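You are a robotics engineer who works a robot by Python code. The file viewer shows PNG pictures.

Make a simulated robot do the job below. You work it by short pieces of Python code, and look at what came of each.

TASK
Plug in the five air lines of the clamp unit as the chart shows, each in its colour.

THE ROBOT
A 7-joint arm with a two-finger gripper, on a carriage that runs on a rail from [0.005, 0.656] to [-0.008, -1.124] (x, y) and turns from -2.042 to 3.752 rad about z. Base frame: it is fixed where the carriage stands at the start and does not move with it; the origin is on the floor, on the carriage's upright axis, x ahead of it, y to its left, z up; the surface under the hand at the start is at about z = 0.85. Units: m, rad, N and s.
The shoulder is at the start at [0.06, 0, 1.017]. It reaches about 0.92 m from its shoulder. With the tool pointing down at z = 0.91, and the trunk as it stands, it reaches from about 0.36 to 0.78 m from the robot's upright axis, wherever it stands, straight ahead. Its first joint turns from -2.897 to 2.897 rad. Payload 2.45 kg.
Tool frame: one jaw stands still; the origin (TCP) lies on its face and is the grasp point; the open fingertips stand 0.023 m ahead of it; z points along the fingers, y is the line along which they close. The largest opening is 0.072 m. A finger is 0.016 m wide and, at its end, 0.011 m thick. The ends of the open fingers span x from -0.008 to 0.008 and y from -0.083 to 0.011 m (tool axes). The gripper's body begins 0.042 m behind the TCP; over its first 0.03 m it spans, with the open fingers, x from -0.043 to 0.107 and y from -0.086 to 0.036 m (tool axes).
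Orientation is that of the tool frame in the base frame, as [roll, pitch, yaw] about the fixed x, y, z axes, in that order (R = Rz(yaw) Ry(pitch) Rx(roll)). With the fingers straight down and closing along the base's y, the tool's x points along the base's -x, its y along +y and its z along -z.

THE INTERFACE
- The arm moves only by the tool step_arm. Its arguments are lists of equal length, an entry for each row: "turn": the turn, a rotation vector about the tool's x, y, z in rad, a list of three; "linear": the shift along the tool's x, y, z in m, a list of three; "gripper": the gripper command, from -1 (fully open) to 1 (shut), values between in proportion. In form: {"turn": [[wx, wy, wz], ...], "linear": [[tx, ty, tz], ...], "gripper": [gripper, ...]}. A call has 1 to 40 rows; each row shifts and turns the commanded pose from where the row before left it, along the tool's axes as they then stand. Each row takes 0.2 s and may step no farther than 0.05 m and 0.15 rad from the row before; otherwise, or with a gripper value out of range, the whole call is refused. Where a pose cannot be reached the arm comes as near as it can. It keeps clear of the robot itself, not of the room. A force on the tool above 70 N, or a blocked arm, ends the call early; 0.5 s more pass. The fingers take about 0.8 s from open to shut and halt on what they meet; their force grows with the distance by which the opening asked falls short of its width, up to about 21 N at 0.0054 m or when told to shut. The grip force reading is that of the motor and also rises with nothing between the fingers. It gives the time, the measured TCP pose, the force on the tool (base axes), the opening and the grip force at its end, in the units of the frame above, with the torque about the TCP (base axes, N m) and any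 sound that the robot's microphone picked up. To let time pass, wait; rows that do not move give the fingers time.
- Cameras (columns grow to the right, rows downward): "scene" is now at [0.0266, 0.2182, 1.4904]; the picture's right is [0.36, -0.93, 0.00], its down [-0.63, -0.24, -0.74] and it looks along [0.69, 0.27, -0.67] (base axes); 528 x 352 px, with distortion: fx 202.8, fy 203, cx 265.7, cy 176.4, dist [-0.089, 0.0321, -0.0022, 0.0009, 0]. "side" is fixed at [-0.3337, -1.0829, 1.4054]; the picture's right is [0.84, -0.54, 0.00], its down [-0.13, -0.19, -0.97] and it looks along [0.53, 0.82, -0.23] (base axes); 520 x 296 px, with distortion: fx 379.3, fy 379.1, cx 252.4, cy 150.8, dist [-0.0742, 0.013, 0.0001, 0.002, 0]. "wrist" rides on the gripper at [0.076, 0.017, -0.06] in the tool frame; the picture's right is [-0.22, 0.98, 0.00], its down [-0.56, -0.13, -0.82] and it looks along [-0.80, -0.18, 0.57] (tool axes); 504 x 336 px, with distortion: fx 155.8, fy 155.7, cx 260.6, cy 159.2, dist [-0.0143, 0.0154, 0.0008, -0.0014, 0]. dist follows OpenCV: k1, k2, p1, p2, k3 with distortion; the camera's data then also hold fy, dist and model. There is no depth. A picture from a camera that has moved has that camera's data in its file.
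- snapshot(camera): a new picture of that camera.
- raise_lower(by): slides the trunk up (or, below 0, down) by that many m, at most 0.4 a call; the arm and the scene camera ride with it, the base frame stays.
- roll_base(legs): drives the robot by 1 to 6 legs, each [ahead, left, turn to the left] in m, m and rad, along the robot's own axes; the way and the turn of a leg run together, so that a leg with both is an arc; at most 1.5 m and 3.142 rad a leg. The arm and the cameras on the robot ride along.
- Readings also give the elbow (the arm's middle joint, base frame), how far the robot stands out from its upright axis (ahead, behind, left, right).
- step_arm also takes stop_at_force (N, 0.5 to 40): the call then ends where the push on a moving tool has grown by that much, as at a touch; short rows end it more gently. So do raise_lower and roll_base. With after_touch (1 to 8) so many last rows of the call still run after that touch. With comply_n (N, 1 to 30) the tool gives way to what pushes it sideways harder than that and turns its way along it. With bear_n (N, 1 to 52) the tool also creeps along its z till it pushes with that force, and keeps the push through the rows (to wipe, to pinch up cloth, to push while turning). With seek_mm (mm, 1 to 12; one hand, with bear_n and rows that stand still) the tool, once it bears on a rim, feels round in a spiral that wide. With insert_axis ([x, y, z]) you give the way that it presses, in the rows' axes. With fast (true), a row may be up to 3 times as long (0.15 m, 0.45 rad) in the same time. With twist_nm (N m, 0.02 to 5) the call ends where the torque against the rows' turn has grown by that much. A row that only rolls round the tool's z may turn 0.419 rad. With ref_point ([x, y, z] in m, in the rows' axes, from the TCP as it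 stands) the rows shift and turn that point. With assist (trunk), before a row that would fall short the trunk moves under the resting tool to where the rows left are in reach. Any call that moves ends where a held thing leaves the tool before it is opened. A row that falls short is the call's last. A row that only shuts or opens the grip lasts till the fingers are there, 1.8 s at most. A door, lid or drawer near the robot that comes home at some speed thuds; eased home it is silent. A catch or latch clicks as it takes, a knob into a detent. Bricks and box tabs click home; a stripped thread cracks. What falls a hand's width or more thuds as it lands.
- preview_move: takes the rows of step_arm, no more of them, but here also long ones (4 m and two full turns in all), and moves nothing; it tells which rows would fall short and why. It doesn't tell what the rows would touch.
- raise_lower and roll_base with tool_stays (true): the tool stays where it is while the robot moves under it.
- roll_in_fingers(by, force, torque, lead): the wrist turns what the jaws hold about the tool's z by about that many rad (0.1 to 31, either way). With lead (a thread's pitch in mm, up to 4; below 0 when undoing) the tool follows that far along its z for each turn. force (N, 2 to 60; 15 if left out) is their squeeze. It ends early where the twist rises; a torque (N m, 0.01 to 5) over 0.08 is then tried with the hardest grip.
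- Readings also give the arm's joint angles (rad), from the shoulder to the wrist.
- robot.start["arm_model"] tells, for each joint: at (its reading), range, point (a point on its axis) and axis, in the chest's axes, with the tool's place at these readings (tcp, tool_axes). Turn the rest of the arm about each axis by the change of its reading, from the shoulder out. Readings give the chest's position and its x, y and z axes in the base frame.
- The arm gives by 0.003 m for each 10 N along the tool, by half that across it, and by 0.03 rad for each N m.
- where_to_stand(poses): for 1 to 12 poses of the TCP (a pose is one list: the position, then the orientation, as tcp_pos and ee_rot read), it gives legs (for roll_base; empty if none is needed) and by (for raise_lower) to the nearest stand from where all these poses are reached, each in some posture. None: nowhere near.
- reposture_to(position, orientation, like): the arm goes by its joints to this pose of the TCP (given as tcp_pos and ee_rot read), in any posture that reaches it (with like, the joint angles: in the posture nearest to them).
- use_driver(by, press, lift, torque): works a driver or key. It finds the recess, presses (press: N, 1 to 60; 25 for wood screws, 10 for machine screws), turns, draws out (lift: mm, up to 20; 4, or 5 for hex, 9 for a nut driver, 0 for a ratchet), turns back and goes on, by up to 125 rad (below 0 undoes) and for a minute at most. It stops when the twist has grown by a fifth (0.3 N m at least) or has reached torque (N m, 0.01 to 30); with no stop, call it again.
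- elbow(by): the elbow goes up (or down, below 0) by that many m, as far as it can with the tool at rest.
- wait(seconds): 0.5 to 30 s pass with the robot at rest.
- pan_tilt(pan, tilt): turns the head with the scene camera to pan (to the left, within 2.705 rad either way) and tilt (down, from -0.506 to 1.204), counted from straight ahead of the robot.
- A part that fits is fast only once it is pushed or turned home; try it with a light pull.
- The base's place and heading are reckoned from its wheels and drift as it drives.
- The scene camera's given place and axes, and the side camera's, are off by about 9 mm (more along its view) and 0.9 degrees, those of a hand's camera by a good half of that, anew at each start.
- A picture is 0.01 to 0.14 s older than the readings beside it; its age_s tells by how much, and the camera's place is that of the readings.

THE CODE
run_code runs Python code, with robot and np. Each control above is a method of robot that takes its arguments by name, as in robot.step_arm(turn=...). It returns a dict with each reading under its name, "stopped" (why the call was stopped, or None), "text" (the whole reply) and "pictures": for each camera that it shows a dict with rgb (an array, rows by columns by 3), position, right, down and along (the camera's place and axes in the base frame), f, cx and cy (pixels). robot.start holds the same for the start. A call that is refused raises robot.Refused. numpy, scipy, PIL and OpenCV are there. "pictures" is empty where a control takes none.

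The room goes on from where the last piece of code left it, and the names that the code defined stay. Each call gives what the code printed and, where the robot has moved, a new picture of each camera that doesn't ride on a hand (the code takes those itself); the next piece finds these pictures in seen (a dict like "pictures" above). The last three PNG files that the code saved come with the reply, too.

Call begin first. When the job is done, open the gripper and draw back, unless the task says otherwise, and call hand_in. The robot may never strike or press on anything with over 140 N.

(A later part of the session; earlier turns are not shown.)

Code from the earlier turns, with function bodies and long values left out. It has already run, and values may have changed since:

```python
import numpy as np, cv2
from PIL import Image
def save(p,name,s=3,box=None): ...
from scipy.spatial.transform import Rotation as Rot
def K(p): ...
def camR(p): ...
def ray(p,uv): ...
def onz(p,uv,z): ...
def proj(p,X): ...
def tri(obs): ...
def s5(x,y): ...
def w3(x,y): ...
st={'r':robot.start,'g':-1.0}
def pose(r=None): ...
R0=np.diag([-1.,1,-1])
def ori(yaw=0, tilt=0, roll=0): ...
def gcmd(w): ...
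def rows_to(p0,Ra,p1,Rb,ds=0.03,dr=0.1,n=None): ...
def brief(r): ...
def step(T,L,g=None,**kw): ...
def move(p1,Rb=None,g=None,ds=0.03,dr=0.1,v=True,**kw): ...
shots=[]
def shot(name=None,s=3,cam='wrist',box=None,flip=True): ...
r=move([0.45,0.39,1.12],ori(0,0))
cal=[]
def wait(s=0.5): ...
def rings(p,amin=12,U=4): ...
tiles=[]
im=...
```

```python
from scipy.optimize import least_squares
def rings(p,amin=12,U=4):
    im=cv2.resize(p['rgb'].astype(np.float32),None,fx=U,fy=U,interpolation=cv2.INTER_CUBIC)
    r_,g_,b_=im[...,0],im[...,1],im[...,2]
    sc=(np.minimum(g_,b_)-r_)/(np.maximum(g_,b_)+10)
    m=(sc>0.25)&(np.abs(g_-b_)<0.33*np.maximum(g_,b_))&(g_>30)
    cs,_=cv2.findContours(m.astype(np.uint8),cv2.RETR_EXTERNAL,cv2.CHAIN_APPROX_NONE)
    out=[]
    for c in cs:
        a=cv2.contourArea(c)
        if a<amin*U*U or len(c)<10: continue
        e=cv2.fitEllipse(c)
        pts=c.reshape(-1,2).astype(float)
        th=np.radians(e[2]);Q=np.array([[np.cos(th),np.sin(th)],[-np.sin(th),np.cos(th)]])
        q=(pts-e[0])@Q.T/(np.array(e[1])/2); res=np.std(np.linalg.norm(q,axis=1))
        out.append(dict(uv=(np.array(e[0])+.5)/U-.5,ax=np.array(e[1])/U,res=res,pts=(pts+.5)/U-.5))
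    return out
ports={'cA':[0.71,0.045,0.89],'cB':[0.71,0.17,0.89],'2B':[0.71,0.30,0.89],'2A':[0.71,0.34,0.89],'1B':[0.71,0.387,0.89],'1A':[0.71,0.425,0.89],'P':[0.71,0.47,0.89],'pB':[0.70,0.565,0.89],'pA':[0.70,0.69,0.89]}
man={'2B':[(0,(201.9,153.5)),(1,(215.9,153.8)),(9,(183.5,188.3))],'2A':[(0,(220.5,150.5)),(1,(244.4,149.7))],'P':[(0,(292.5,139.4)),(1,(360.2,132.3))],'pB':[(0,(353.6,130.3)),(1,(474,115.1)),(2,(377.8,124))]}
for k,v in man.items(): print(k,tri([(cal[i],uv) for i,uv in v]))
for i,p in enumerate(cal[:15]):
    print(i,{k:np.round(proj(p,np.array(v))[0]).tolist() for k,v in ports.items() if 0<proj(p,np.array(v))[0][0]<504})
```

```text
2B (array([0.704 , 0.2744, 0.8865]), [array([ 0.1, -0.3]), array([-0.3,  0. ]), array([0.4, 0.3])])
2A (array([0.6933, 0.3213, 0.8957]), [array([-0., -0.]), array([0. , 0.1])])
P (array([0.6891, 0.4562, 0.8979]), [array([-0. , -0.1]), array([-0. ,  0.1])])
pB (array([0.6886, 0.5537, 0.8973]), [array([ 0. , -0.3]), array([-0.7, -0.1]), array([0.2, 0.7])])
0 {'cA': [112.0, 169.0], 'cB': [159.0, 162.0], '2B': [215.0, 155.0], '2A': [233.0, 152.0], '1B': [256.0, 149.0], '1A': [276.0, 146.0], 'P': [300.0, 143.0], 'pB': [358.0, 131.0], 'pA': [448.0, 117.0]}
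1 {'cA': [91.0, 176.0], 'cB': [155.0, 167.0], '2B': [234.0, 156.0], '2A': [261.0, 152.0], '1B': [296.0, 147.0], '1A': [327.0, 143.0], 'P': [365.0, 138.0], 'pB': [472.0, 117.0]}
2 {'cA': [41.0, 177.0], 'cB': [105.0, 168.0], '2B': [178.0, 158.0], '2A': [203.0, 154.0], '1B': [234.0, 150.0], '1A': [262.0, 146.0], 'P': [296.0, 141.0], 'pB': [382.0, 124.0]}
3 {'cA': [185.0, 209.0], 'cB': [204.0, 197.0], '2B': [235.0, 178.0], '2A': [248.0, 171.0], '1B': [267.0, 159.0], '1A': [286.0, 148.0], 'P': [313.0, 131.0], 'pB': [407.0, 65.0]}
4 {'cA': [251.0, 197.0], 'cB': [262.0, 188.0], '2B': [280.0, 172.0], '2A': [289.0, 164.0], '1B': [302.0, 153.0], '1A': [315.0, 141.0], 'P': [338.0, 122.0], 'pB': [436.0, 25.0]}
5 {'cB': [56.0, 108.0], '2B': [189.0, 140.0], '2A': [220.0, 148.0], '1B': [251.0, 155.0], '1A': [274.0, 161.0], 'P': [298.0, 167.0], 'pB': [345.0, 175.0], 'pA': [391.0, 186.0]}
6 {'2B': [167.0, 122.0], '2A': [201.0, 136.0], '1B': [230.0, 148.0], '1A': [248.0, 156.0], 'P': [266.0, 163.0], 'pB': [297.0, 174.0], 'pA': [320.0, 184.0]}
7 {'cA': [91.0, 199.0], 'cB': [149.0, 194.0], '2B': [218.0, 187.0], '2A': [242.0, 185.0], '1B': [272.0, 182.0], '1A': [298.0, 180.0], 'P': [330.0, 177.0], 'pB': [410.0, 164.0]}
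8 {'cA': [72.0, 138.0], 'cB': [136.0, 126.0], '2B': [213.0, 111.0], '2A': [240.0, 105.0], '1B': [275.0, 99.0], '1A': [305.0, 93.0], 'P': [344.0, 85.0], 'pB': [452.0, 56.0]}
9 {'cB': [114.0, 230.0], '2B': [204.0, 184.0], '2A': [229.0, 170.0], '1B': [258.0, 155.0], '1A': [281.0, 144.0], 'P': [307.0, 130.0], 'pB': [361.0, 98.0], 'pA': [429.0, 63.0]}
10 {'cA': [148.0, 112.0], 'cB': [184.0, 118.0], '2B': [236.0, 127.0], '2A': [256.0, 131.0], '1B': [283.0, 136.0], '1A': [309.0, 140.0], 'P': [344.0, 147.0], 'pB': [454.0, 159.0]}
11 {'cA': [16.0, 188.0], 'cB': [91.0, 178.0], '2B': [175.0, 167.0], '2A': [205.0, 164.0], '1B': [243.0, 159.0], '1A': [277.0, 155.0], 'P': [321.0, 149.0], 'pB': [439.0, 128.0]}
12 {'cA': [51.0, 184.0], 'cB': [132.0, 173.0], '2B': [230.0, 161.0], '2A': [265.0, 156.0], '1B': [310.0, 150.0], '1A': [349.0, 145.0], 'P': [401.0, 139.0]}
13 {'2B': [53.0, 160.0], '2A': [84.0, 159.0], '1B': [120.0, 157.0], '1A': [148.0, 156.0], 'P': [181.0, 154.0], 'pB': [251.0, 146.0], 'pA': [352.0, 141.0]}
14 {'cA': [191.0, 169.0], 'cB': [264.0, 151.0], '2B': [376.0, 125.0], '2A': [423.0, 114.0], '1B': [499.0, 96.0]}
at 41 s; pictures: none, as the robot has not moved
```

View /workdir/runs/start0/a.png

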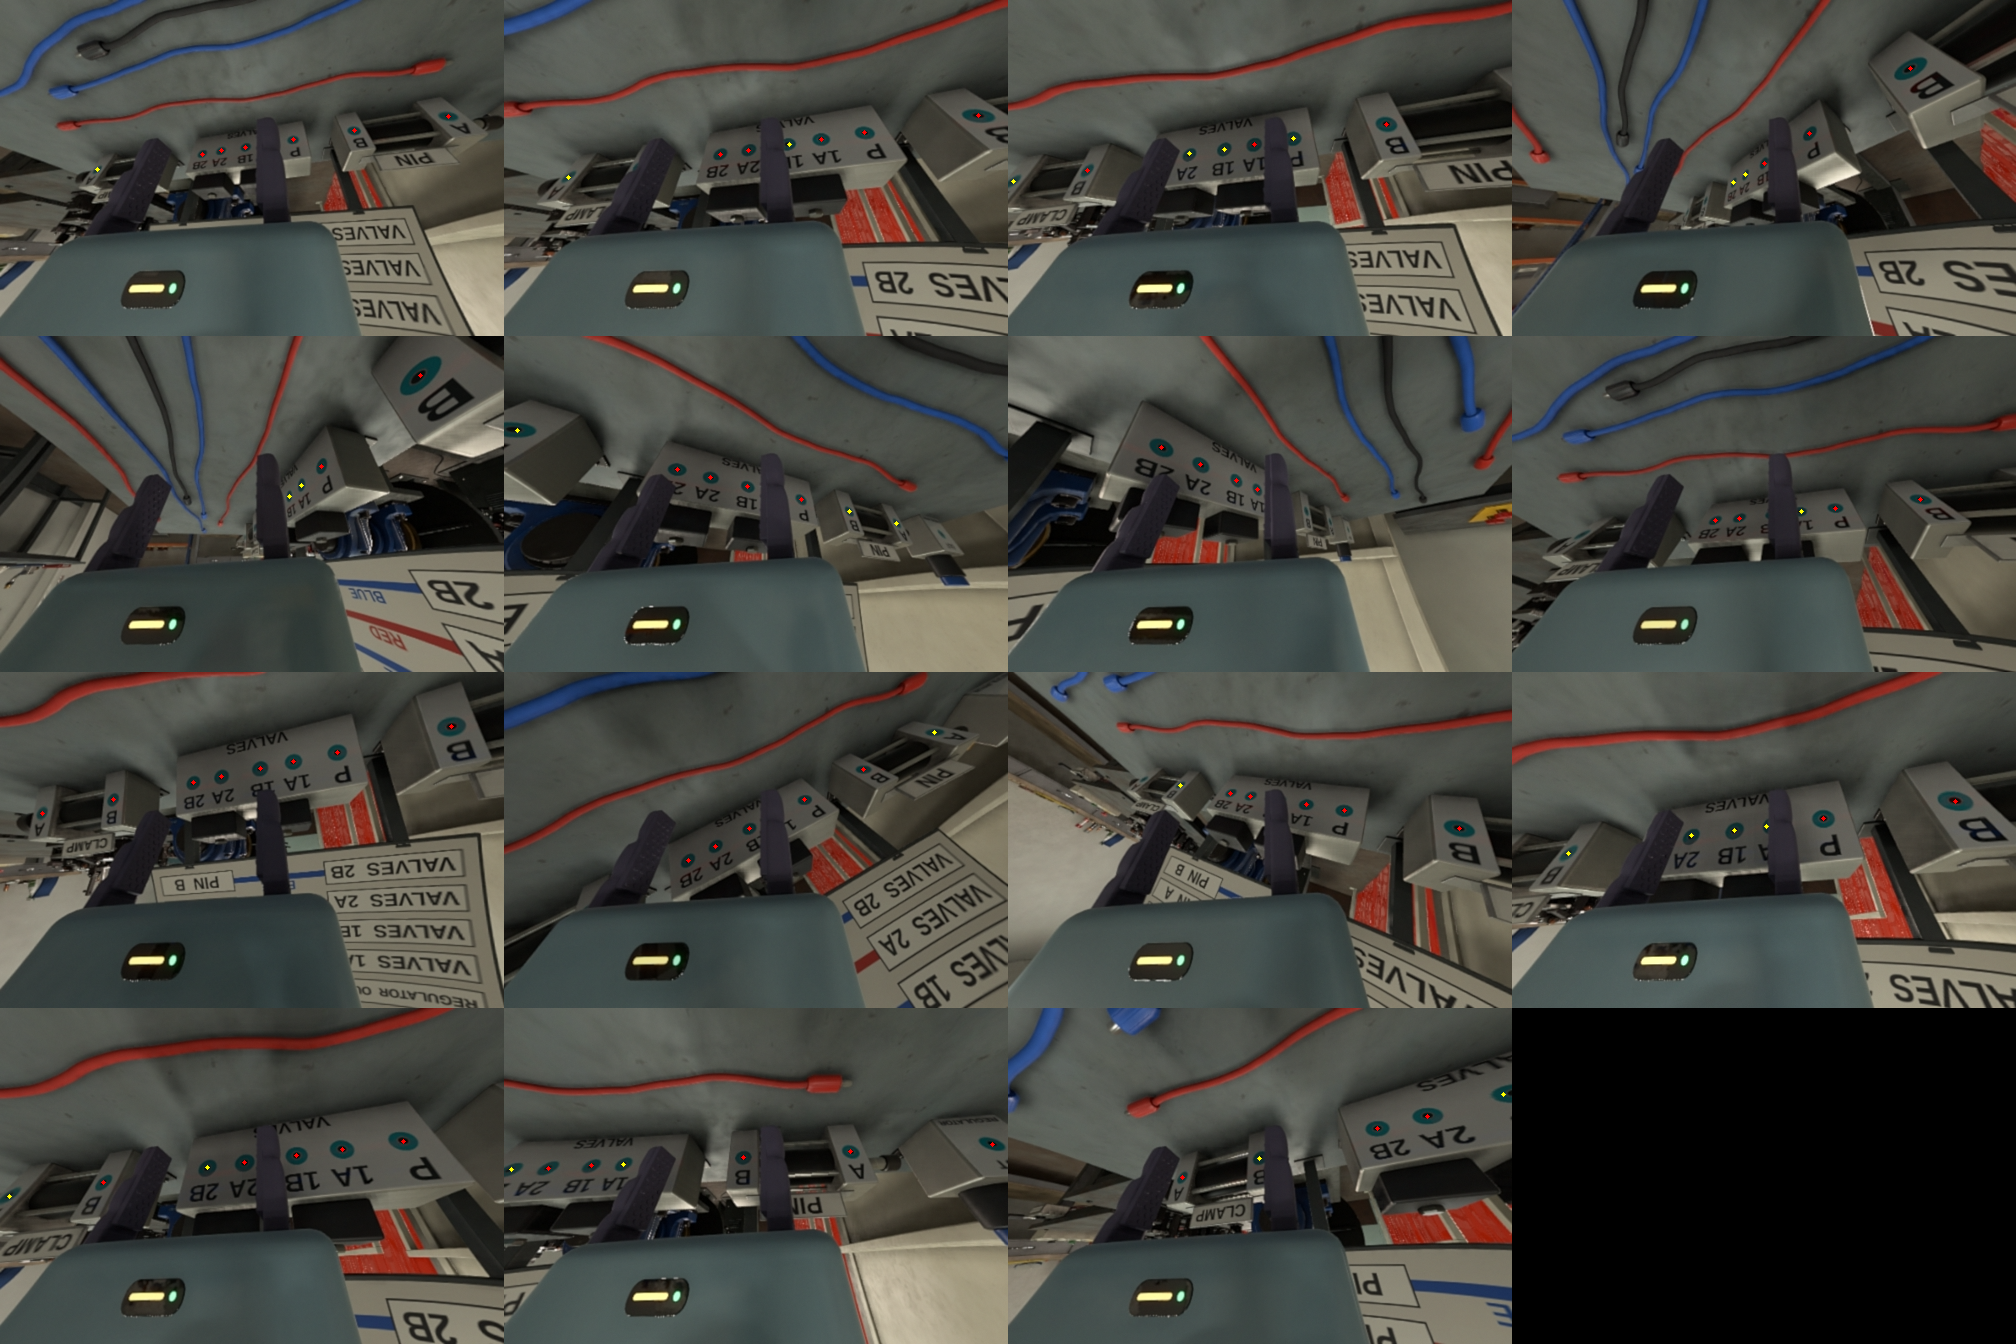

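```python
ports={'cA':[0.695,0.015,0.896],'cB':[0.695,0.15,0.896],'2B':[0.693,0.282,0.896],'2A':[0.693,0.321,0.896],'1B':[0.692,0.370,0.896],'1A':[0.691,0.408,0.896],'P':[0.689,0.456,0.897],'pB':[0.689,0.554,0.897],'pA':[0.688,0.68,0.897],'reg':[0.69,0.81,0.897]}
ports={k:np.array(v) for k,v in ports.items()}
dc=np.zeros(6)
def corr(p,d=None):
    d=dc if d is None else d
    q=dict(p);R=camR(p);U_,_,Vt=np.linalg.svd(R);R=U_@Vt
    q['position']=np.array(p['position'])+R@d[:3];R2=R@Rot.from_rotvec(d[3:6]).as_matrix()
    q['right'],q['down'],q['along']=R2.T; return q
det=[rings(p) for p in cal]
for it,thr in enumerate([9,5,3]):
    obs=[]
    for i,p in enumerate(cal):
        q=corr(p)
        for k,X in ports.items():
            if ((X-q['position'])@q['along'])<0.03: continue
            uv=proj(q,X)[0]
            c=[d for d in det[i] if d['res']<0.04 and np.linalg.norm(d['uv']-uv)<(thr if k not in('cA','cB','reg','pA') else thr*1.7)]
            if len(c)==1: obs.append((i,k,c[0]['uv']))
    names=[k for k in ports if sum(o[1]==k for o in obs)>=2]
    obs=[o for o in obs if o[1] in names]
    def f(x):
        qs=[corr(p,x[:6]) for p in cal]
        return np.concatenate([proj(qs[i],x[6+3*names.index(k):9+3*names.index(k)])[0]-uv for i,k,uv in obs]+[x[:3]/0.005*0.2,x[3:6]/0.01*0.2])
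    s=least_squares(f,np.concatenate([dc]+[ports[k] for k in names]),loss='soft_l1',f_scale=0.4,x_scale=0.01)
    dc=s.x[:6].copy()
    for j,k in enumerate(names): ports[k]=s.x[6+3*j:9+3*j].copy()
    print(len(obs),np.sqrt(np.mean(s.fun[:-6]**2)),dc)
cov=np.linalg.inv(s.jac.T@s.jac)*np.mean(s.fun[:-6]**2);print(np.sqrt(np.diag(cov))[:6])
for k in ports: print(k,ports[k],sum(o[1]==k for o in obs))
E=s.fun[:-6].reshape(-1,2)
for i in range(len(cal)): print(i,np.round(E[[o[0]==i for o in obs]],1).tolist())
```

```text
63 0.5668893096583723 [ 0.0002 -0.0021  0.006   0.0007  0.0035  0.0134]
65 0.5822359176118355 [ 0.0001 -0.0024  0.0062 -0.0007  0.0018  0.0131]
64 0.5136582789195371 [ 0.0003 -0.0023  0.0062 -0.0007  0.0009  0.013 ]
[0.0006 0.0008 0.0004 0.0026 0.0019 0.0016]
cA [0.6907 0.0372 0.8933] 2
cB [0.6888 0.1651 0.8945] 4
2B [0.6911 0.286  0.8943] 9
2A [0.6919 0.3241 0.8941] 11
1B [0.6924 0.372  0.8942] 8
1A [0.6926 0.4101 0.8943] 7
P [0.6934 0.4565 0.8942] 11
pB [0.6948 0.5547 0.8939] 10
pA [0.6911 0.6741 0.8981] 2
reg [0.69  0.81  0.897] 0
0 [[-0.4, -0.1], [-0.1, 0.1], [-0.1, -0.0], [0.2, 0.2], [0.5, 0.1], [0.1, 0.1]]
1 [[0.6, -0.1], [0.9, -0.3], [0.7, -0.1], [0.8, 0.0], [-0.2, 0.1]]
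2 [[-0.1, 0.6], [0.1, 0.8], [0.8, 0.7]]
3 [[0.0, 0.1], [-0.1, 0.4], [-0.9, 1.5]]
4 [[-0.5, -0.7], [-0.2, -0.7], [-0.3, -1.1]]
5 [[0.3, -0.6], [0.5, -0.5], [0.4, -0.4], [0.7, -0.2]]
6 [[-0.5, 0.1], [-0.4, 0.2], [-0.5, -0.1], [-0.3, 0.0]]
7 [[0.4, 0.2], [0.5, 0.2], [0.1, 0.3], [-0.4, 0.3]]
8 [[0.0, 0.1], [0.1, -0.3], [-0.2, 0.3], [0.1, 0.1], [0.2, -0.2], [0.2, -0.4], [0.6, -0.4], [0.9, -0.7]]
9 [[1.0, 0.4], [1.1, 0.4], [0.9, 0.5], [0.8, 0.5], [0.9, 0.5]]
10 [[-0.8, -0.2], [-0.5, 0.1], [-0.6, 0.3], [-0.3, 0.4], [-0.4, 0.7]]
11 [[0.1, -0.1], [-1.1, -0.2]]
12 [[-0.1, 0.0], [-0.0, 0.3], [-0.1, -0.0], [-0.2, 0.0], [-0.5, -0.1]]
13 [[-0.2, -0.4], [-0.1, -0.0], [2.4, -0.5], [-0.0, -0.1]]
14 [[-0.1, -0.2], [-0.0, -0.7], [-0.3, -0.7]]
at 41 s; pictures: none, as the robot has not moved
```

```python
def t2w(p,X): return p['tcp']+np.atleast_2d(X)@p['R'].T
def draw(p,name,pts=(),lines=(),s=3,box=None,rot=False):
    box=box or (0,0,p['rgb'].shape[1],p['rgb'].shape[0])
    im=cv2.resize(np.ascontiguousarray(p['rgb'][box[1]:box[3],box[0]:box[2]]),None,fx=s,fy=s,interpolation=cv2.INTER_CUBIC)
    q=corr(p) if p.get('cam')=='wrist' else p
    def P(X): return ((proj(q,np.array(X,float))-np.array(box[:2])+.5)*s-.5)
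    for X in pts:
        for uv in P(X): cv2.circle(im,tuple(np.round(uv).astype(int).tolist()),2,(255,255,0),-1)
    for L in lines:
        cv2.polylines(im,[np.round(P(L)*16).astype(np.int32)],False,(0,255,0),1,cv2.LINE_AA,4)
    if name: Image.fromarray(im).save(name)
    return im
move([0.60,0.07,0.93],ori(0,0));wait()
p1=shot()
def finger(p,y0,y1): return t2w(p,[[.008,y0,-.02],[.008,y0,.023],[.008,y1,.023],[.008,y1,-.02],[.008,y1,.023],[-.008,y1,.023],[-.008,y0,.023],[.008,y0,.023],[-.008,y0,.023],[-.008,y0,-.02]])
draw(p1,'a.png',lines=[finger(p1,0,.011),finger(p1,-.072,-.083)])
move([0.61,0.05,0.93],ori(-90,0));wait()
p2=shot('b.png')
```

```text
t=42.4 p=[0.6001 0.0705 0.9284] rot=[-0.09  0.06  0.09] F=[0.6, 1.1, 0.5] T=[-0.04, 0.0, -0.03] w=0.0719 ff=0.0 stop=None {"joints allow a turn about the tool's z of": [5.411, -2.618]}
t=46.4 p=[0.6096 0.048  0.9302] rot=[ -0.03  -0.17 -90.22] F=[0.1, -0.5, -0.1] T=[0.04, 0.04, -0.01] w=0.0719 ff=0.1 stop=None {"joints allow a turn about the tool's z of": [3.84, -4.189]}
at 47 s; pictures: scene, side, a.png, b.png
```

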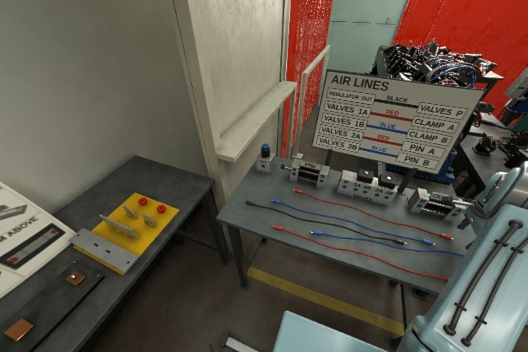

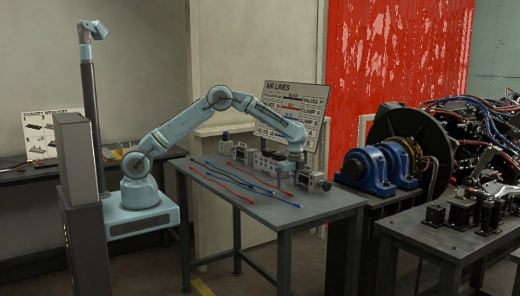

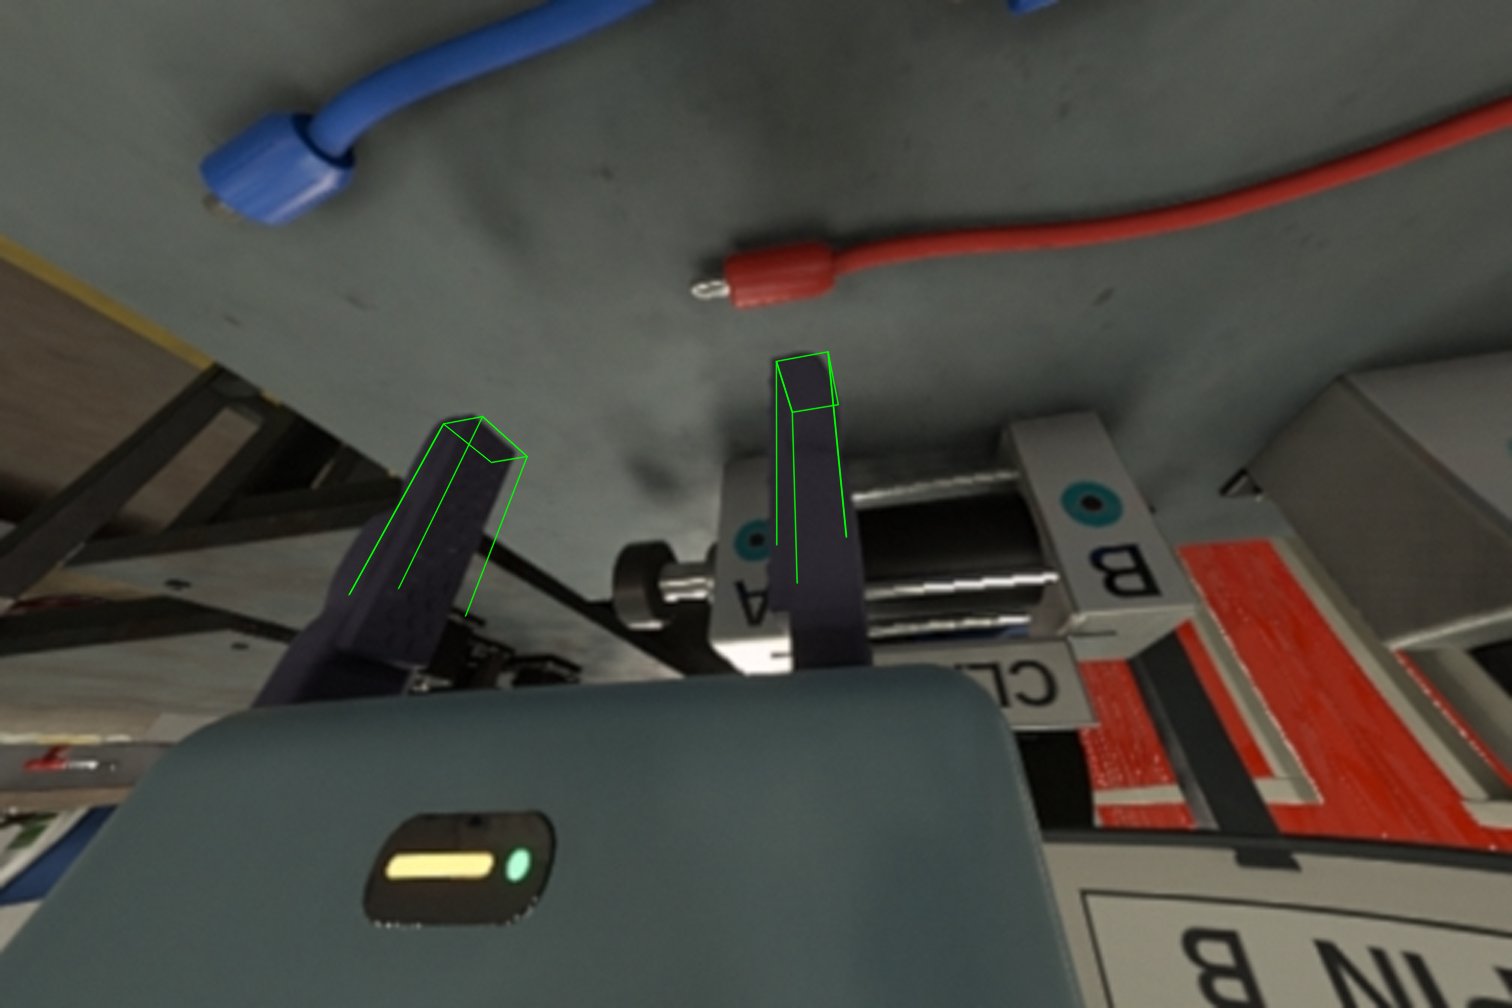

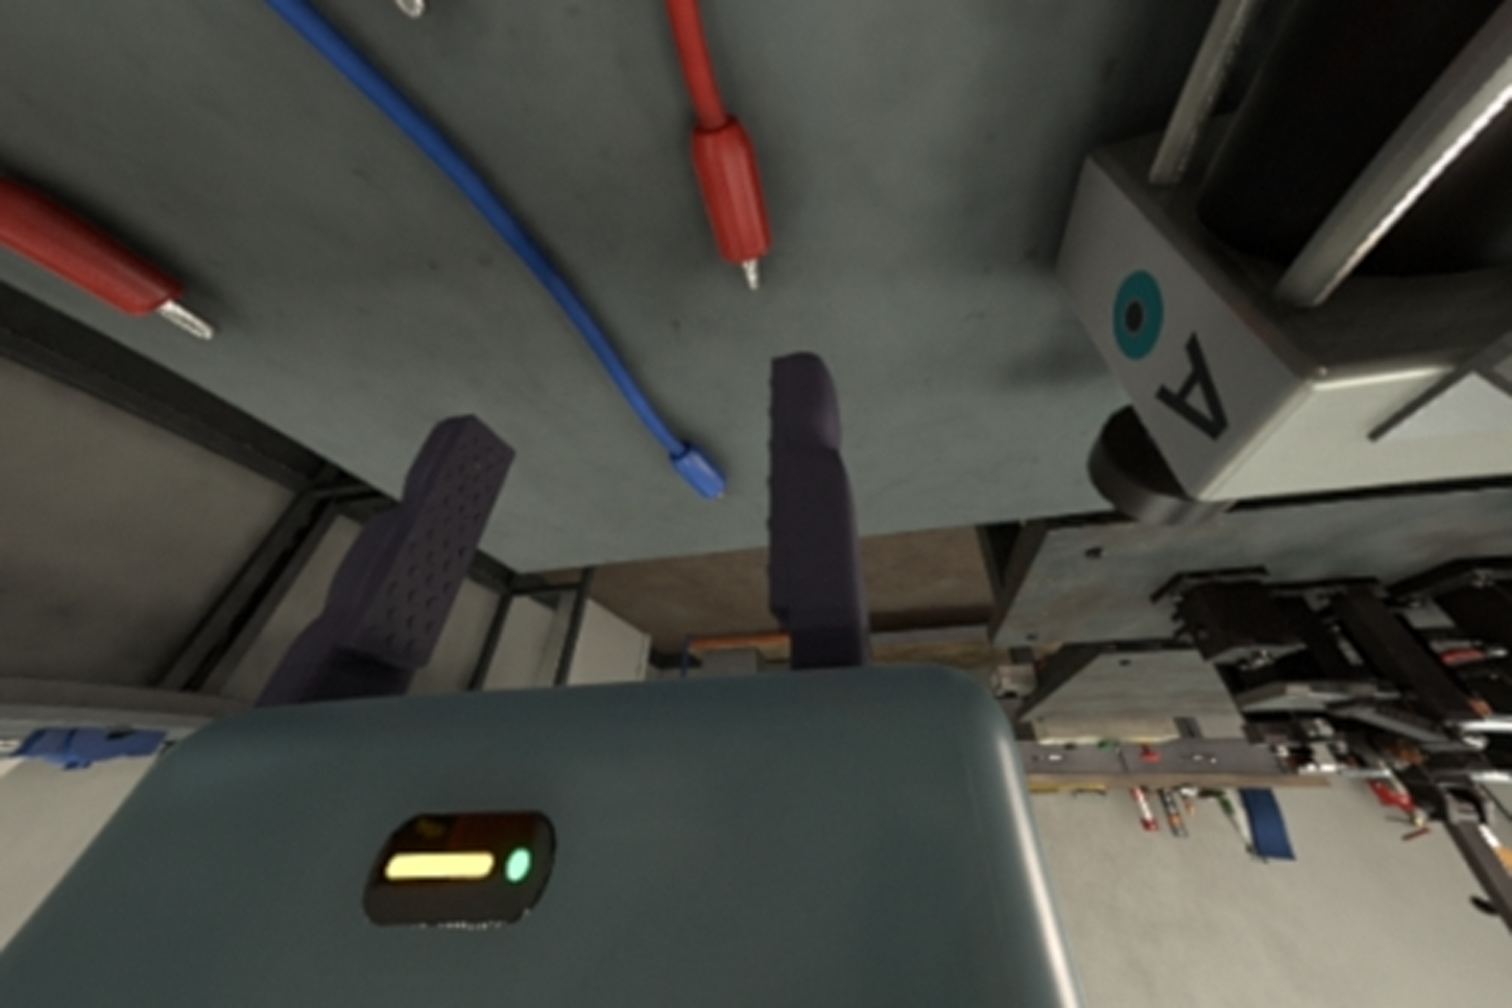

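```python
q1,q2=corr(p1),corr(p2)
for k,a,b in [('tip',(691,291),(754,290)),('shoulder',(730,285),(746,255)),('tail',(832,264),(712,130))]:
    print(k,tri([(q1,w3(*a)),(q2,w3(*b))]))
print('blue1 tip',tri([(q1,w3(208,203)),(q2,w3(722,496))]))
print('blue1 tail',tri([(q1,w3(325,140)),(q2,w3(680,452))]))
print('table spot',tri([(q1,w3(605,172)),(q2,w3(676,324))]))
print('cA',tri([(q1,w3(756,540)),(q2,w3(1135,316))]))
print('cA base corner',tri([(q1,w3(726,461)),(q2,w3(1058,268))]))
c1=draw(p1,None,s=10,box=(215,65,305,120));c2=draw(p2,None,s=10,box=(200,25,290,110))
Image.fromarray(np.vstack([c1,c2])).save('a.png')
```

```text
tip (array([0.5996, 0.043 , 0.8587]), [array([ 0.4, -0.3]), array([0.2, 0.5])])
shoulder (array([0.6004, 0.0544, 0.8589]), [array([ 0.1, -0.1]), array([0.1, 0.1])])
tail (array([0.6013, 0.084 , 0.8579]), [array([ 0.2, -0.2]), array([0.2, 0.4])])
blue1 tip (array([ 0.5522, -0.0638,  0.8577]), [array([ 0., -0.]), array([0., 0.])])
blue1 tail (array([ 0.5471, -0.0229,  0.8591]), [array([-0.7,  0.8]), array([-0.2, -0.5])])
table spot (array([0.5684, 0.0314, 0.8501]), [array([ 0.3, -0.3]), array([0.2, 0.3])])
cA (array([0.6903, 0.038 , 0.8934]), [array([ 0.2, -0.3]), array([0.2, 0.5])])
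cA base corner (array([0.692 , 0.022 , 0.8489]), [array([ 0.4, -0.4]), array([0.2, 0.8])])
at 47 s; pictures: a.png
```

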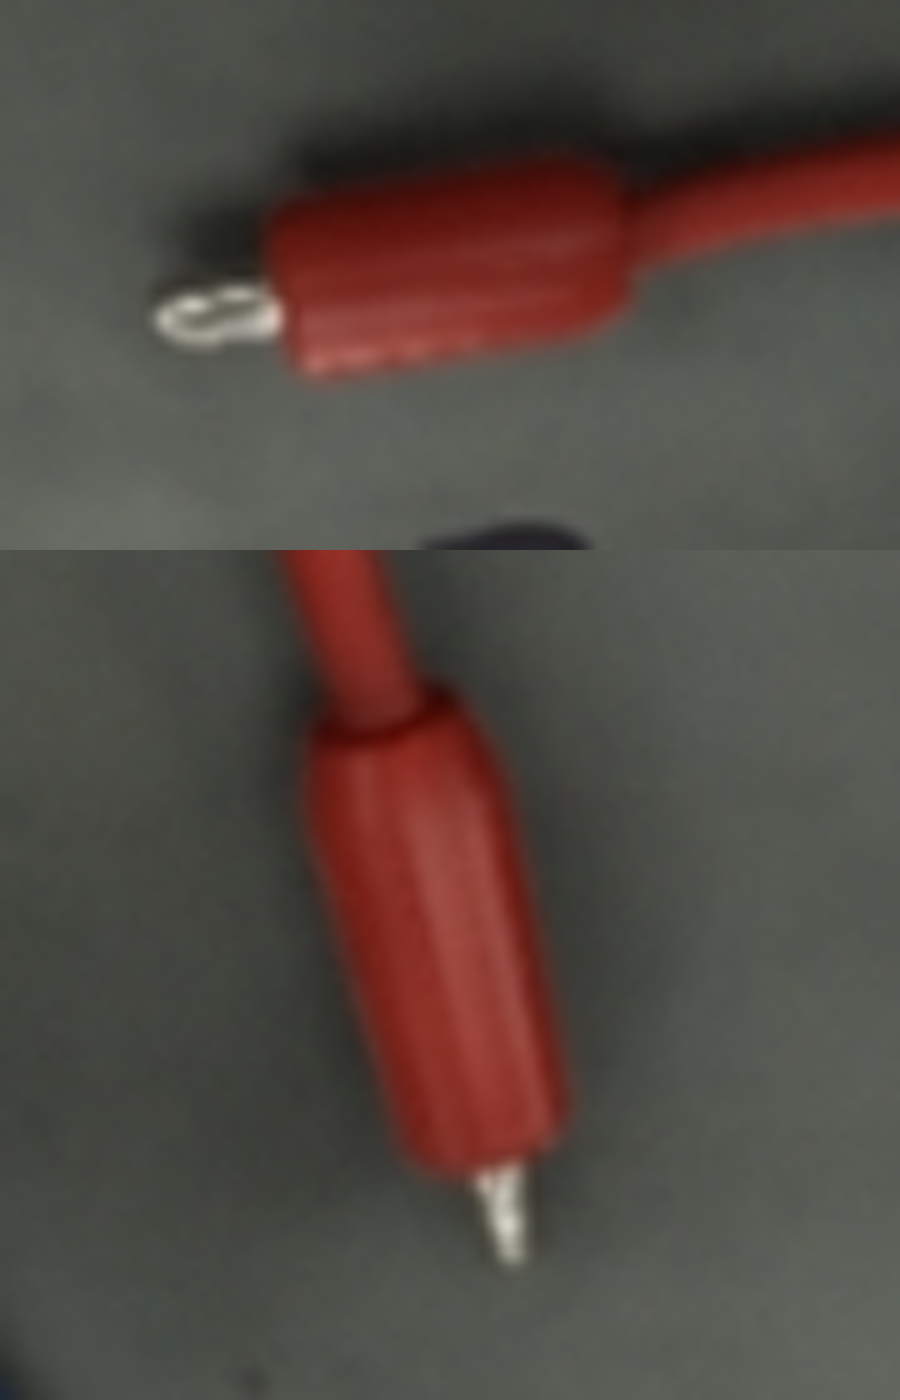

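```python
c0,c1,c2=[corr(cal[i]) for i in range(3)]
for k,o in {'coil top a':[(c1,(606,632)),(c2,(437,645))],'coil top b':[(c1,(765,617)),(c2,(557,633)),(c0,(668,560))],'block top':[(c1,(1208,478)),(c2,(930,505)),(c0,(930,482))],'button':[(c1,(700,660)),(c2,(520,660)),(c0,(637,588))],
 'pin top':[(c2,(1240,468)),(c0,(1126,446))],'pin label top':[(c2,(1250,572)),(c0,(1142,510))],'chart corner':[(c2,(1342,673)),(c0,(1242,617))]}.items():
    print(k,tri([(c,w3(*uv)) for c,uv in o]))
def ortho(p,name=None,xr=(0.36,0.76),yr=(-0.12,0.92),z=0.856,res=0.0007,grid=0.05,pts=(),lines=()):
    q=corr(p) if p.get('cam')=='wrist' else p
    xs=np.arange(xr[1],xr[0],-res);ys=np.arange(yr[1],yr[0],-res)
    Y,X=np.meshgrid(ys,xs);P=np.stack([X,Y,np.full_like(X,z)],-1).reshape(-1,3)
    Xc=(P-q['position'])@camR(q);zc=np.maximum(Xc[:,2],1e-4);a=Xc[:,0]/zc;b=Xc[:,1]/zc;r2=a*a+b*b
    k1,k2,p1_,p2_,k3=q['dist'];rad=1+k1*r2+k2*r2*r2
    u=q['f']*(a*rad+2*p1_*a*b+p2_*(r2+2*a*a))+q['cx'];v=q['fy']*(b*rad+p1_*(r2+2*b*b)+2*p2_*a*b)+q['cy']
    bad=(Xc[:,2]<0.005)|(r2>5);u[bad]=-100;v[bad]=-100
    im=cv2.remap(np.ascontiguousarray(p['rgb']),u.reshape(X.shape).astype(np.float32),v.reshape(X.shape).astype(np.float32),cv2.INTER_CUBIC)
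    if grid:
        ov=im.copy()
        for x in np.arange(np.ceil(xr[0]/grid)*grid,xr[1],grid):
            i=int(round((xr[1]-x)/res));cv2.line(ov,(0,i),(im.shape[1],i),(255,255,255),1);cv2.putText(im,'%.2f'%x,(2,i-2),0,0.45,(255,255,0),1);cv2.putText(ov,'%.2f'%x,(2,i-2),0,0.45,(255,255,0),1)
        for y in np.arange(np.ceil(yr[0]/grid)*grid,yr[1],grid):
            j=int(round((yr[1]-y)/res));cv2.line(ov,(j,0),(j,im.shape[0]),(255,255,255),1);cv2.putText(im,'%.2f'%y,(j+2,12),0,0.45,(255,255,0),1);cv2.putText(ov,'%.2f'%y,(j+2,12),0,0.45,(255,255,0),1)
        im=cv2.addWeighted(im,0.8,ov,0.2,0)
    for X_ in pts: cv2.circle(im,(int(round((yr[1]-X_[1])/res)),int(round((xr[1]-X_[0])/res))),3,(255,255,0),-1)
    for L in lines:
        L=np.array(L);cv2.polylines(im,[np.round(np.stack([(yr[1]-L[:,1])/res,(xr[1]-L[:,0])/res],1)*16).astype(np.int32)],False,(0,255,0),1,cv2.LINE_AA,4)
    if name: Image.fromarray(im).save(name)
    return im
move([0.56,0.2,1.0],ori(-45,0))
move([0.52,0.40,1.12],ori(0,-20));wait()
p=shot('b.png');ortho(p,'a.png');
```

```text
coil top a (array([0.7141, 0.2669, 0.959 ]), [array([0.4, 1. ]), array([-0.5, -0.8])])
coil top b (array([0.7028, 0.3334, 0.9618]), [array([-0.6,  0.4]), array([-0.3,  0.1]), array([ 0.6, -0.3])])
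block top (array([0.6962, 0.4775, 0.9339]), [array([-1.6,  2. ]), array([0.7, 2.1]), array([ 0.2, -2.5])])
button (array([0.7218, 0.3041, 0.9685]), [array([ 0.6, -0.6]), array([0.3, 0.2]), array([-0.6,  0.2])])
pin top (array([0.6972, 0.5712, 0.9319]), [array([-0.3,  0.2]), array([ 0.1, -0.1])])
pin label top (array([0.7104, 0.5702, 0.9611]), [array([ 0.8, -0.3]), array([-0.5,  0.3])])
chart corner (array([0.7943, 0.6376, 0.9906]), [array([ 0.1, -0. ]), array([-0.,  0.])])
t=49.0 p=[0.5615 0.2009 1.0005] rot=[  0.32   0.29 -45.41] F=[0.1, 0.2, 0.4] T=[-0.03, 0.0, -0.02] w=0.0719 ff=0.1 stop=None {"joints allow a turn about the tool's z of": [4.712, -3.665]}
t=51.3 p=[0.517  0.3984 1.1205] rot=[-0.32 19.71  0.09] F=[0.0, 0.1, 0.5] T=[0.02, -0.01, -0.04] w=0.0719 ff=0.2 stop=None {"joints allow a turn about the tool's z of": [5.061, -2.967]}
at 52 s; pictures: scene, side, b.png, a.png
```

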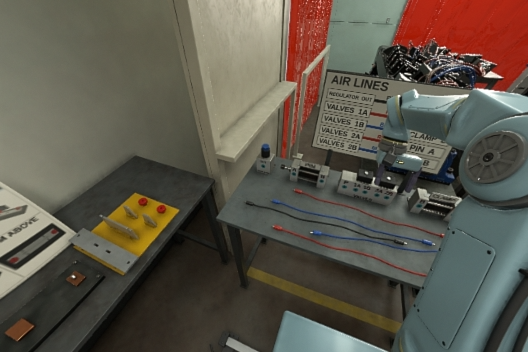

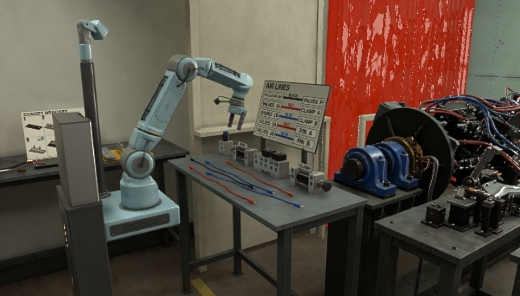

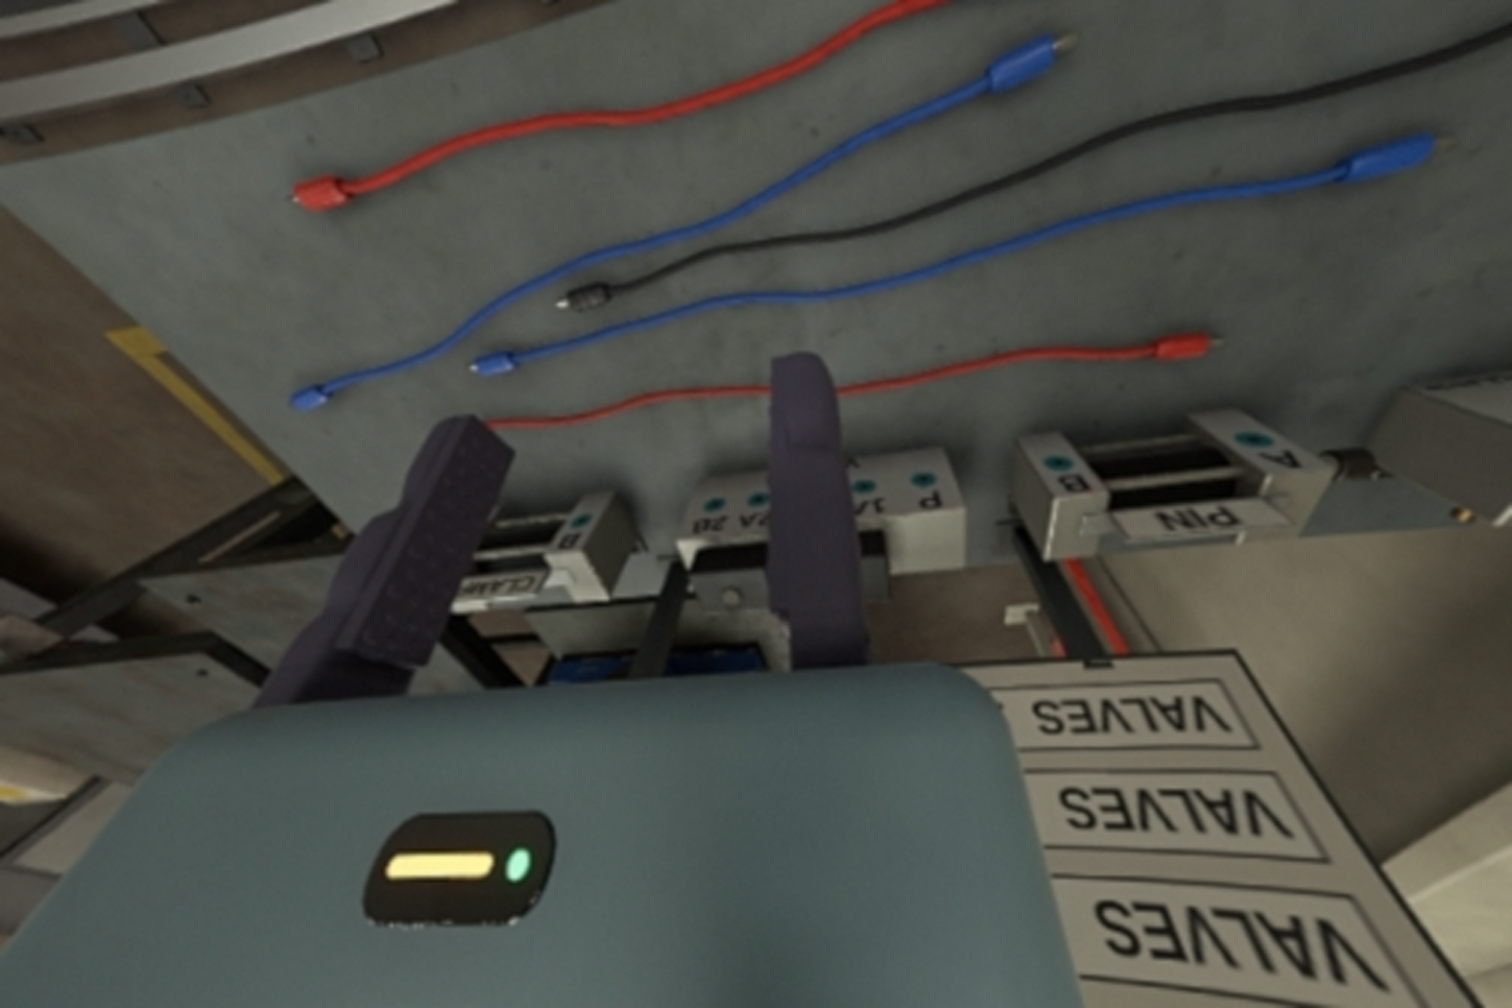

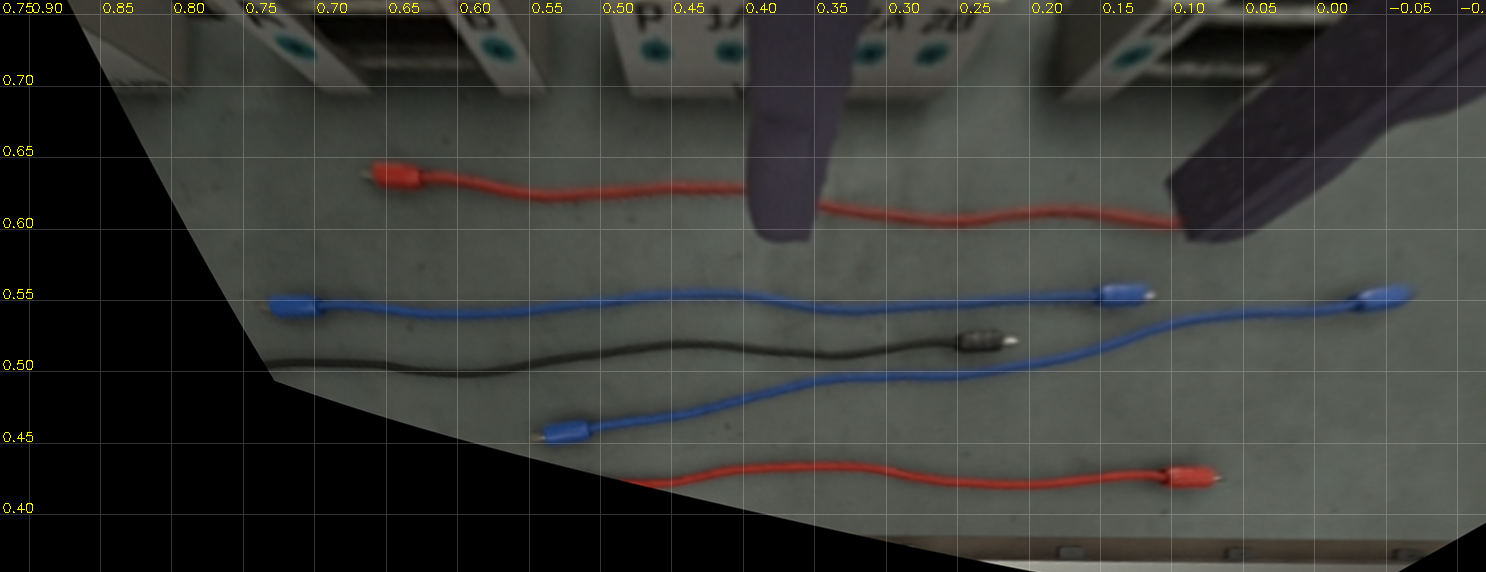

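```python
from scipy.optimize import minimize
from scipy.ndimage import map_coordinates, gaussian_filter
PR=dict(r=0.008,L=0.030)
def axis_of(yaw,pit): return np.array([np.cos(yaw)*np.cos(pit),np.sin(yaw)*np.cos(pit),np.sin(pit)])
def plug_pts(Sh,d,r=None,L=None,prof=None):
    r=r or PR['r'];L=L or PR['L']
    prof=prof or [(0,r-0.001),(-0.001,r),(-L+0.005,r),(-L,r-0.002)]
    a=np.cross(d,[0,0,1.]);a/=np.linalg.norm(a);b=np.cross(d,a);th=np.linspace(0,2*np.pi,32,endpoint=False)
    C=np.outer(np.cos(th),a)+np.outer(np.sin(th),b)
    return np.concatenate([Sh+s_*d+rr*C for s_,rr in prof])
def hull(q,pts,n=80):
    uv=proj(q,pts).astype(np.float32);h=cv2.convexHull(uv).reshape(-1,2).astype(float)
    h=np.vstack([h,h[:1]]);s_=np.r_[0,np.cumsum(np.linalg.norm(np.diff(h,axis=0),axis=1))]
    t=np.linspace(0,s_[-1],n,endpoint=False)
    F=lambda t:np.stack([np.interp(t%s_[-1],s_,h[:,0]),np.interp(t%s_[-1],s_,h[:,1])],1)
    P=F(t);T=F(t+0.5)-F(t-0.5);T/=np.linalg.norm(T,axis=1)[:,None];N=np.stack([T[:,1],-T[:,0]],1)
    if np.mean(np.sum(N*(P-P.mean(0)),1))<0:N=-N
    return P,N
def ness(p,col):
    im=p['rgb'].astype(float);r_,g_,b_=im[...,0],im[...,1],im[...,2]
    if col=='red': m=(r_-(g_+b_)/2)/70
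    elif col=='blue': m=(b_-(r_+g_)/2)/60
    else: m=-np.log(im.mean(2)+10)
    return gaussian_filter(m,0.5)
def escore(m,P,N,w=1.0):
    g=lambda Q:map_coordinates(m,[Q[:,1],Q[:,0]],order=1,mode='nearest')
    return np.mean(np.clip(g(P-w*N)-g(P+w*N),-0.6,0.6))
def overlay(p,Sh,d,name=None,s=10,pad=22,extra=()):
    q=corr(p);P,_=hull(q,plug_pts(Sh,d));P2,_=hull(q,plug_pts(Sh,d,prof=[(0,.0024),(.009,.0024),(.012,.001)]))
    c=np.round(np.vstack([P,P2]).mean(0)).astype(int);hw=45
    box=(max(c[0]-hw,0),max(c[1]-hw,0));box=(min(box[0],504-2*hw),min(box[1],336-2*hw));box=box+(box[0]+2*hw,box[1]+2*hw)
    im=draw(p,None,s=s,box=box,lines=extra)
    for Q in (P,P2):
        for uv in (Q[::2]-box[:2]+.5)*s-.5: cv2.circle(im,tuple(np.round(uv).astype(int).tolist()),1,(255,255,0),-1)
    if name: Image.fromarray(im).save(name)
    return im
def fit_table(ps,col,Sh,yaw,z=0.858,free=False,name='a.png'):
    qs=[corr(p) for p in ps];ms=[ness(p,col) for p in ps]
    def un(x): return np.array([Sh[0]+x[0]*1e-3,Sh[1]+x[1]*1e-3,z+(x[3]*1e-3 if free else 0)]),axis_of(np.radians(yaw+x[2]*2),0)
    def c(x,w):
        S_,d=un(x);pts=plug_pts(S_,d,*((0.008+x[4]*1e-3,0.03+x[5]*1e-3) if free else ()))
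        return -sum(escore(m,*hull(q,pts),w) for q,m in zip(qs,ms))
    x=np.zeros(6 if free else 3)
    for w,sz in((4,3),(2,1.5),(1,0.7)):
        x=minimize(c,x,args=(w,),method='Nelder-Mead',options=dict(initial_simplex=np.vstack([x,x+sz*np.eye(len(x))]),xatol=0.03,fatol=1e-4)).x
    S_,d=un(x);print('fit',S_,round(yaw+x[2]*2,1),x,'score',round(-c(x,1)/len(ps),3))
    if name: Image.fromarray(np.hstack([overlay(p,S_,d,s=8) for p in ps])).save(name)
    return S_,yaw+x[2]*2
fit_table([p1,p2],'red',[0.6004,0.0544],-92,free=True)
```

```text
fit [0.6007 0.0547 0.8575] -92.9 [ 0.2672  0.2985 -0.4534 -0.4764 -0.8036 -0.6325] score 0.51
at 52 s; pictures: a.png
```

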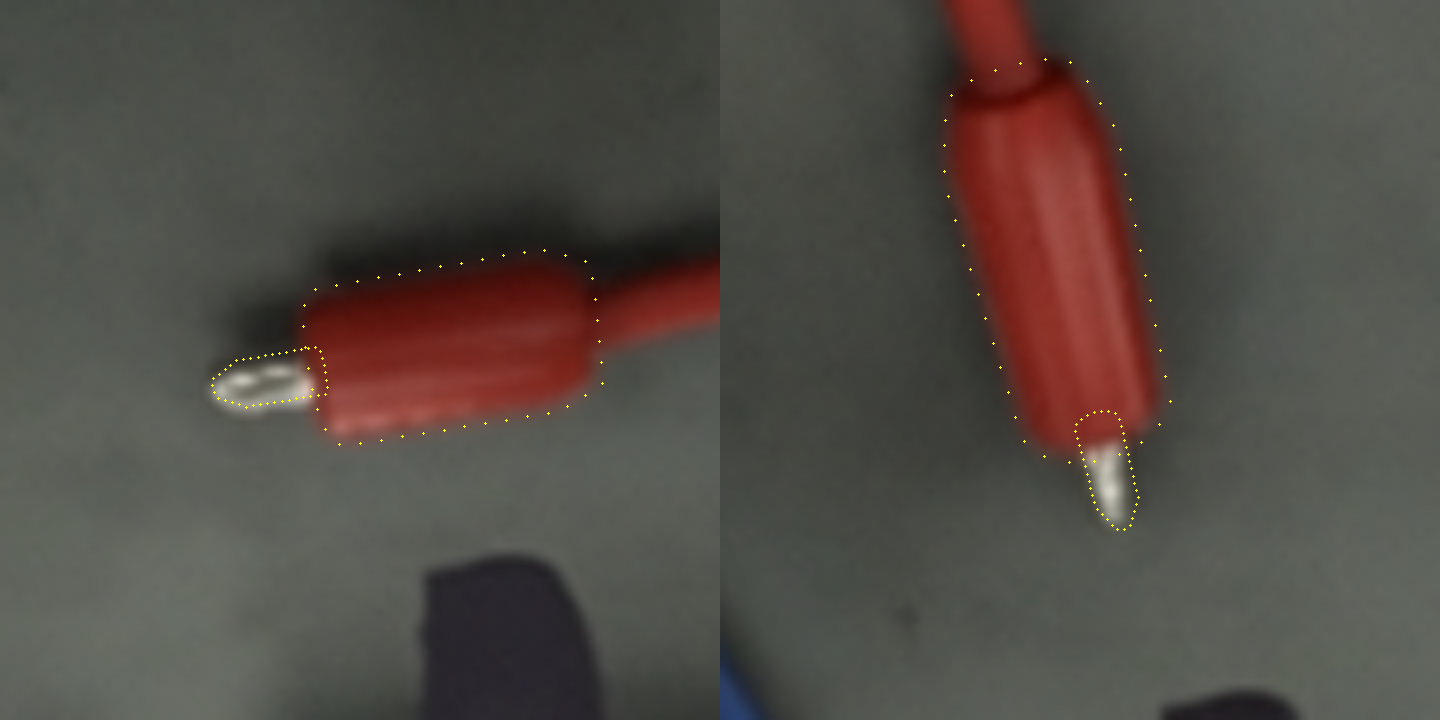

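```python
PR.update(r=0.0072,L=0.0295);ZP=0.8573
def pmove(P,R,tol=0.0005,n=3,v=True,**kw):
    r=move(P,R,v=False,**kw)
    for i in range(n):
        if r['stopped']: break
        p,Rm=pose()
        if np.linalg.norm(p-P)<tol and np.linalg.norm(Rot.from_matrix(Rm.T@R).as_rotvec())<0.005: break
        r=move(P,R,v=False)
    if v: print(brief(r))
    return r
def grasp_pose(Sh,yaw,tilt=20,back=0.017,gap=0.003,clear=0.001,zt=0.850):
    R=ori(yaw,tilt);d=axis_of(np.radians(yaw),0);t=np.radians(abs(tilt))
    down=0.023*np.cos(t)+0.008*np.sin(t)
    ztcp=zt+clear+down
    k=(ztcp-Sh[2])/np.cos(t)
    G=np.array(Sh)-back*d
    return G-R@np.array([0,-PR['r']-gap,k]),R
Sh,yw=np.array([0.6007,0.0547,ZP]),-92.9
P,R=grasp_pose(Sh,yw);print(P)
move([0.58,0.15,1.0],ori(-60,10),g=gcmd(0.03))
pmove(P+[0,0,0.03],R);wait()
p=shot('b.png');Sh,yw=fit_table([p],'red',Sh,yw,z=ZP)
```

```text
[0.6121 0.0777 0.8753]
t=54.7 p=[0.5807 0.1509 0.999 ] rot=[ -0.32  -9.63 -60.02] F=[-1.2, 0.6, -0.5] T=[0.01, -0.01, 0.03] w=0.0304 ff=0.0 stop=None {"joints allow a turn about the tool's z of": [4.538, -4.014]}
t=58.2 p=[0.6138 0.0775 0.9069] rot=[  0.03 -19.82 -92.91] F=[-0.1, -0.2, 0.3] T=[-0.01, 0.01, -0.01] w=0.0304 ff=0.1 stop=None {"joints allow a turn about the tool's z of": [3.665, -4.538]}
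fit [0.6003 0.0567 0.8573] -93.2 [-0.3907  1.957  -0.1649] score 0.414
at 59 s; pictures: scene, side, b.png, a.png
```

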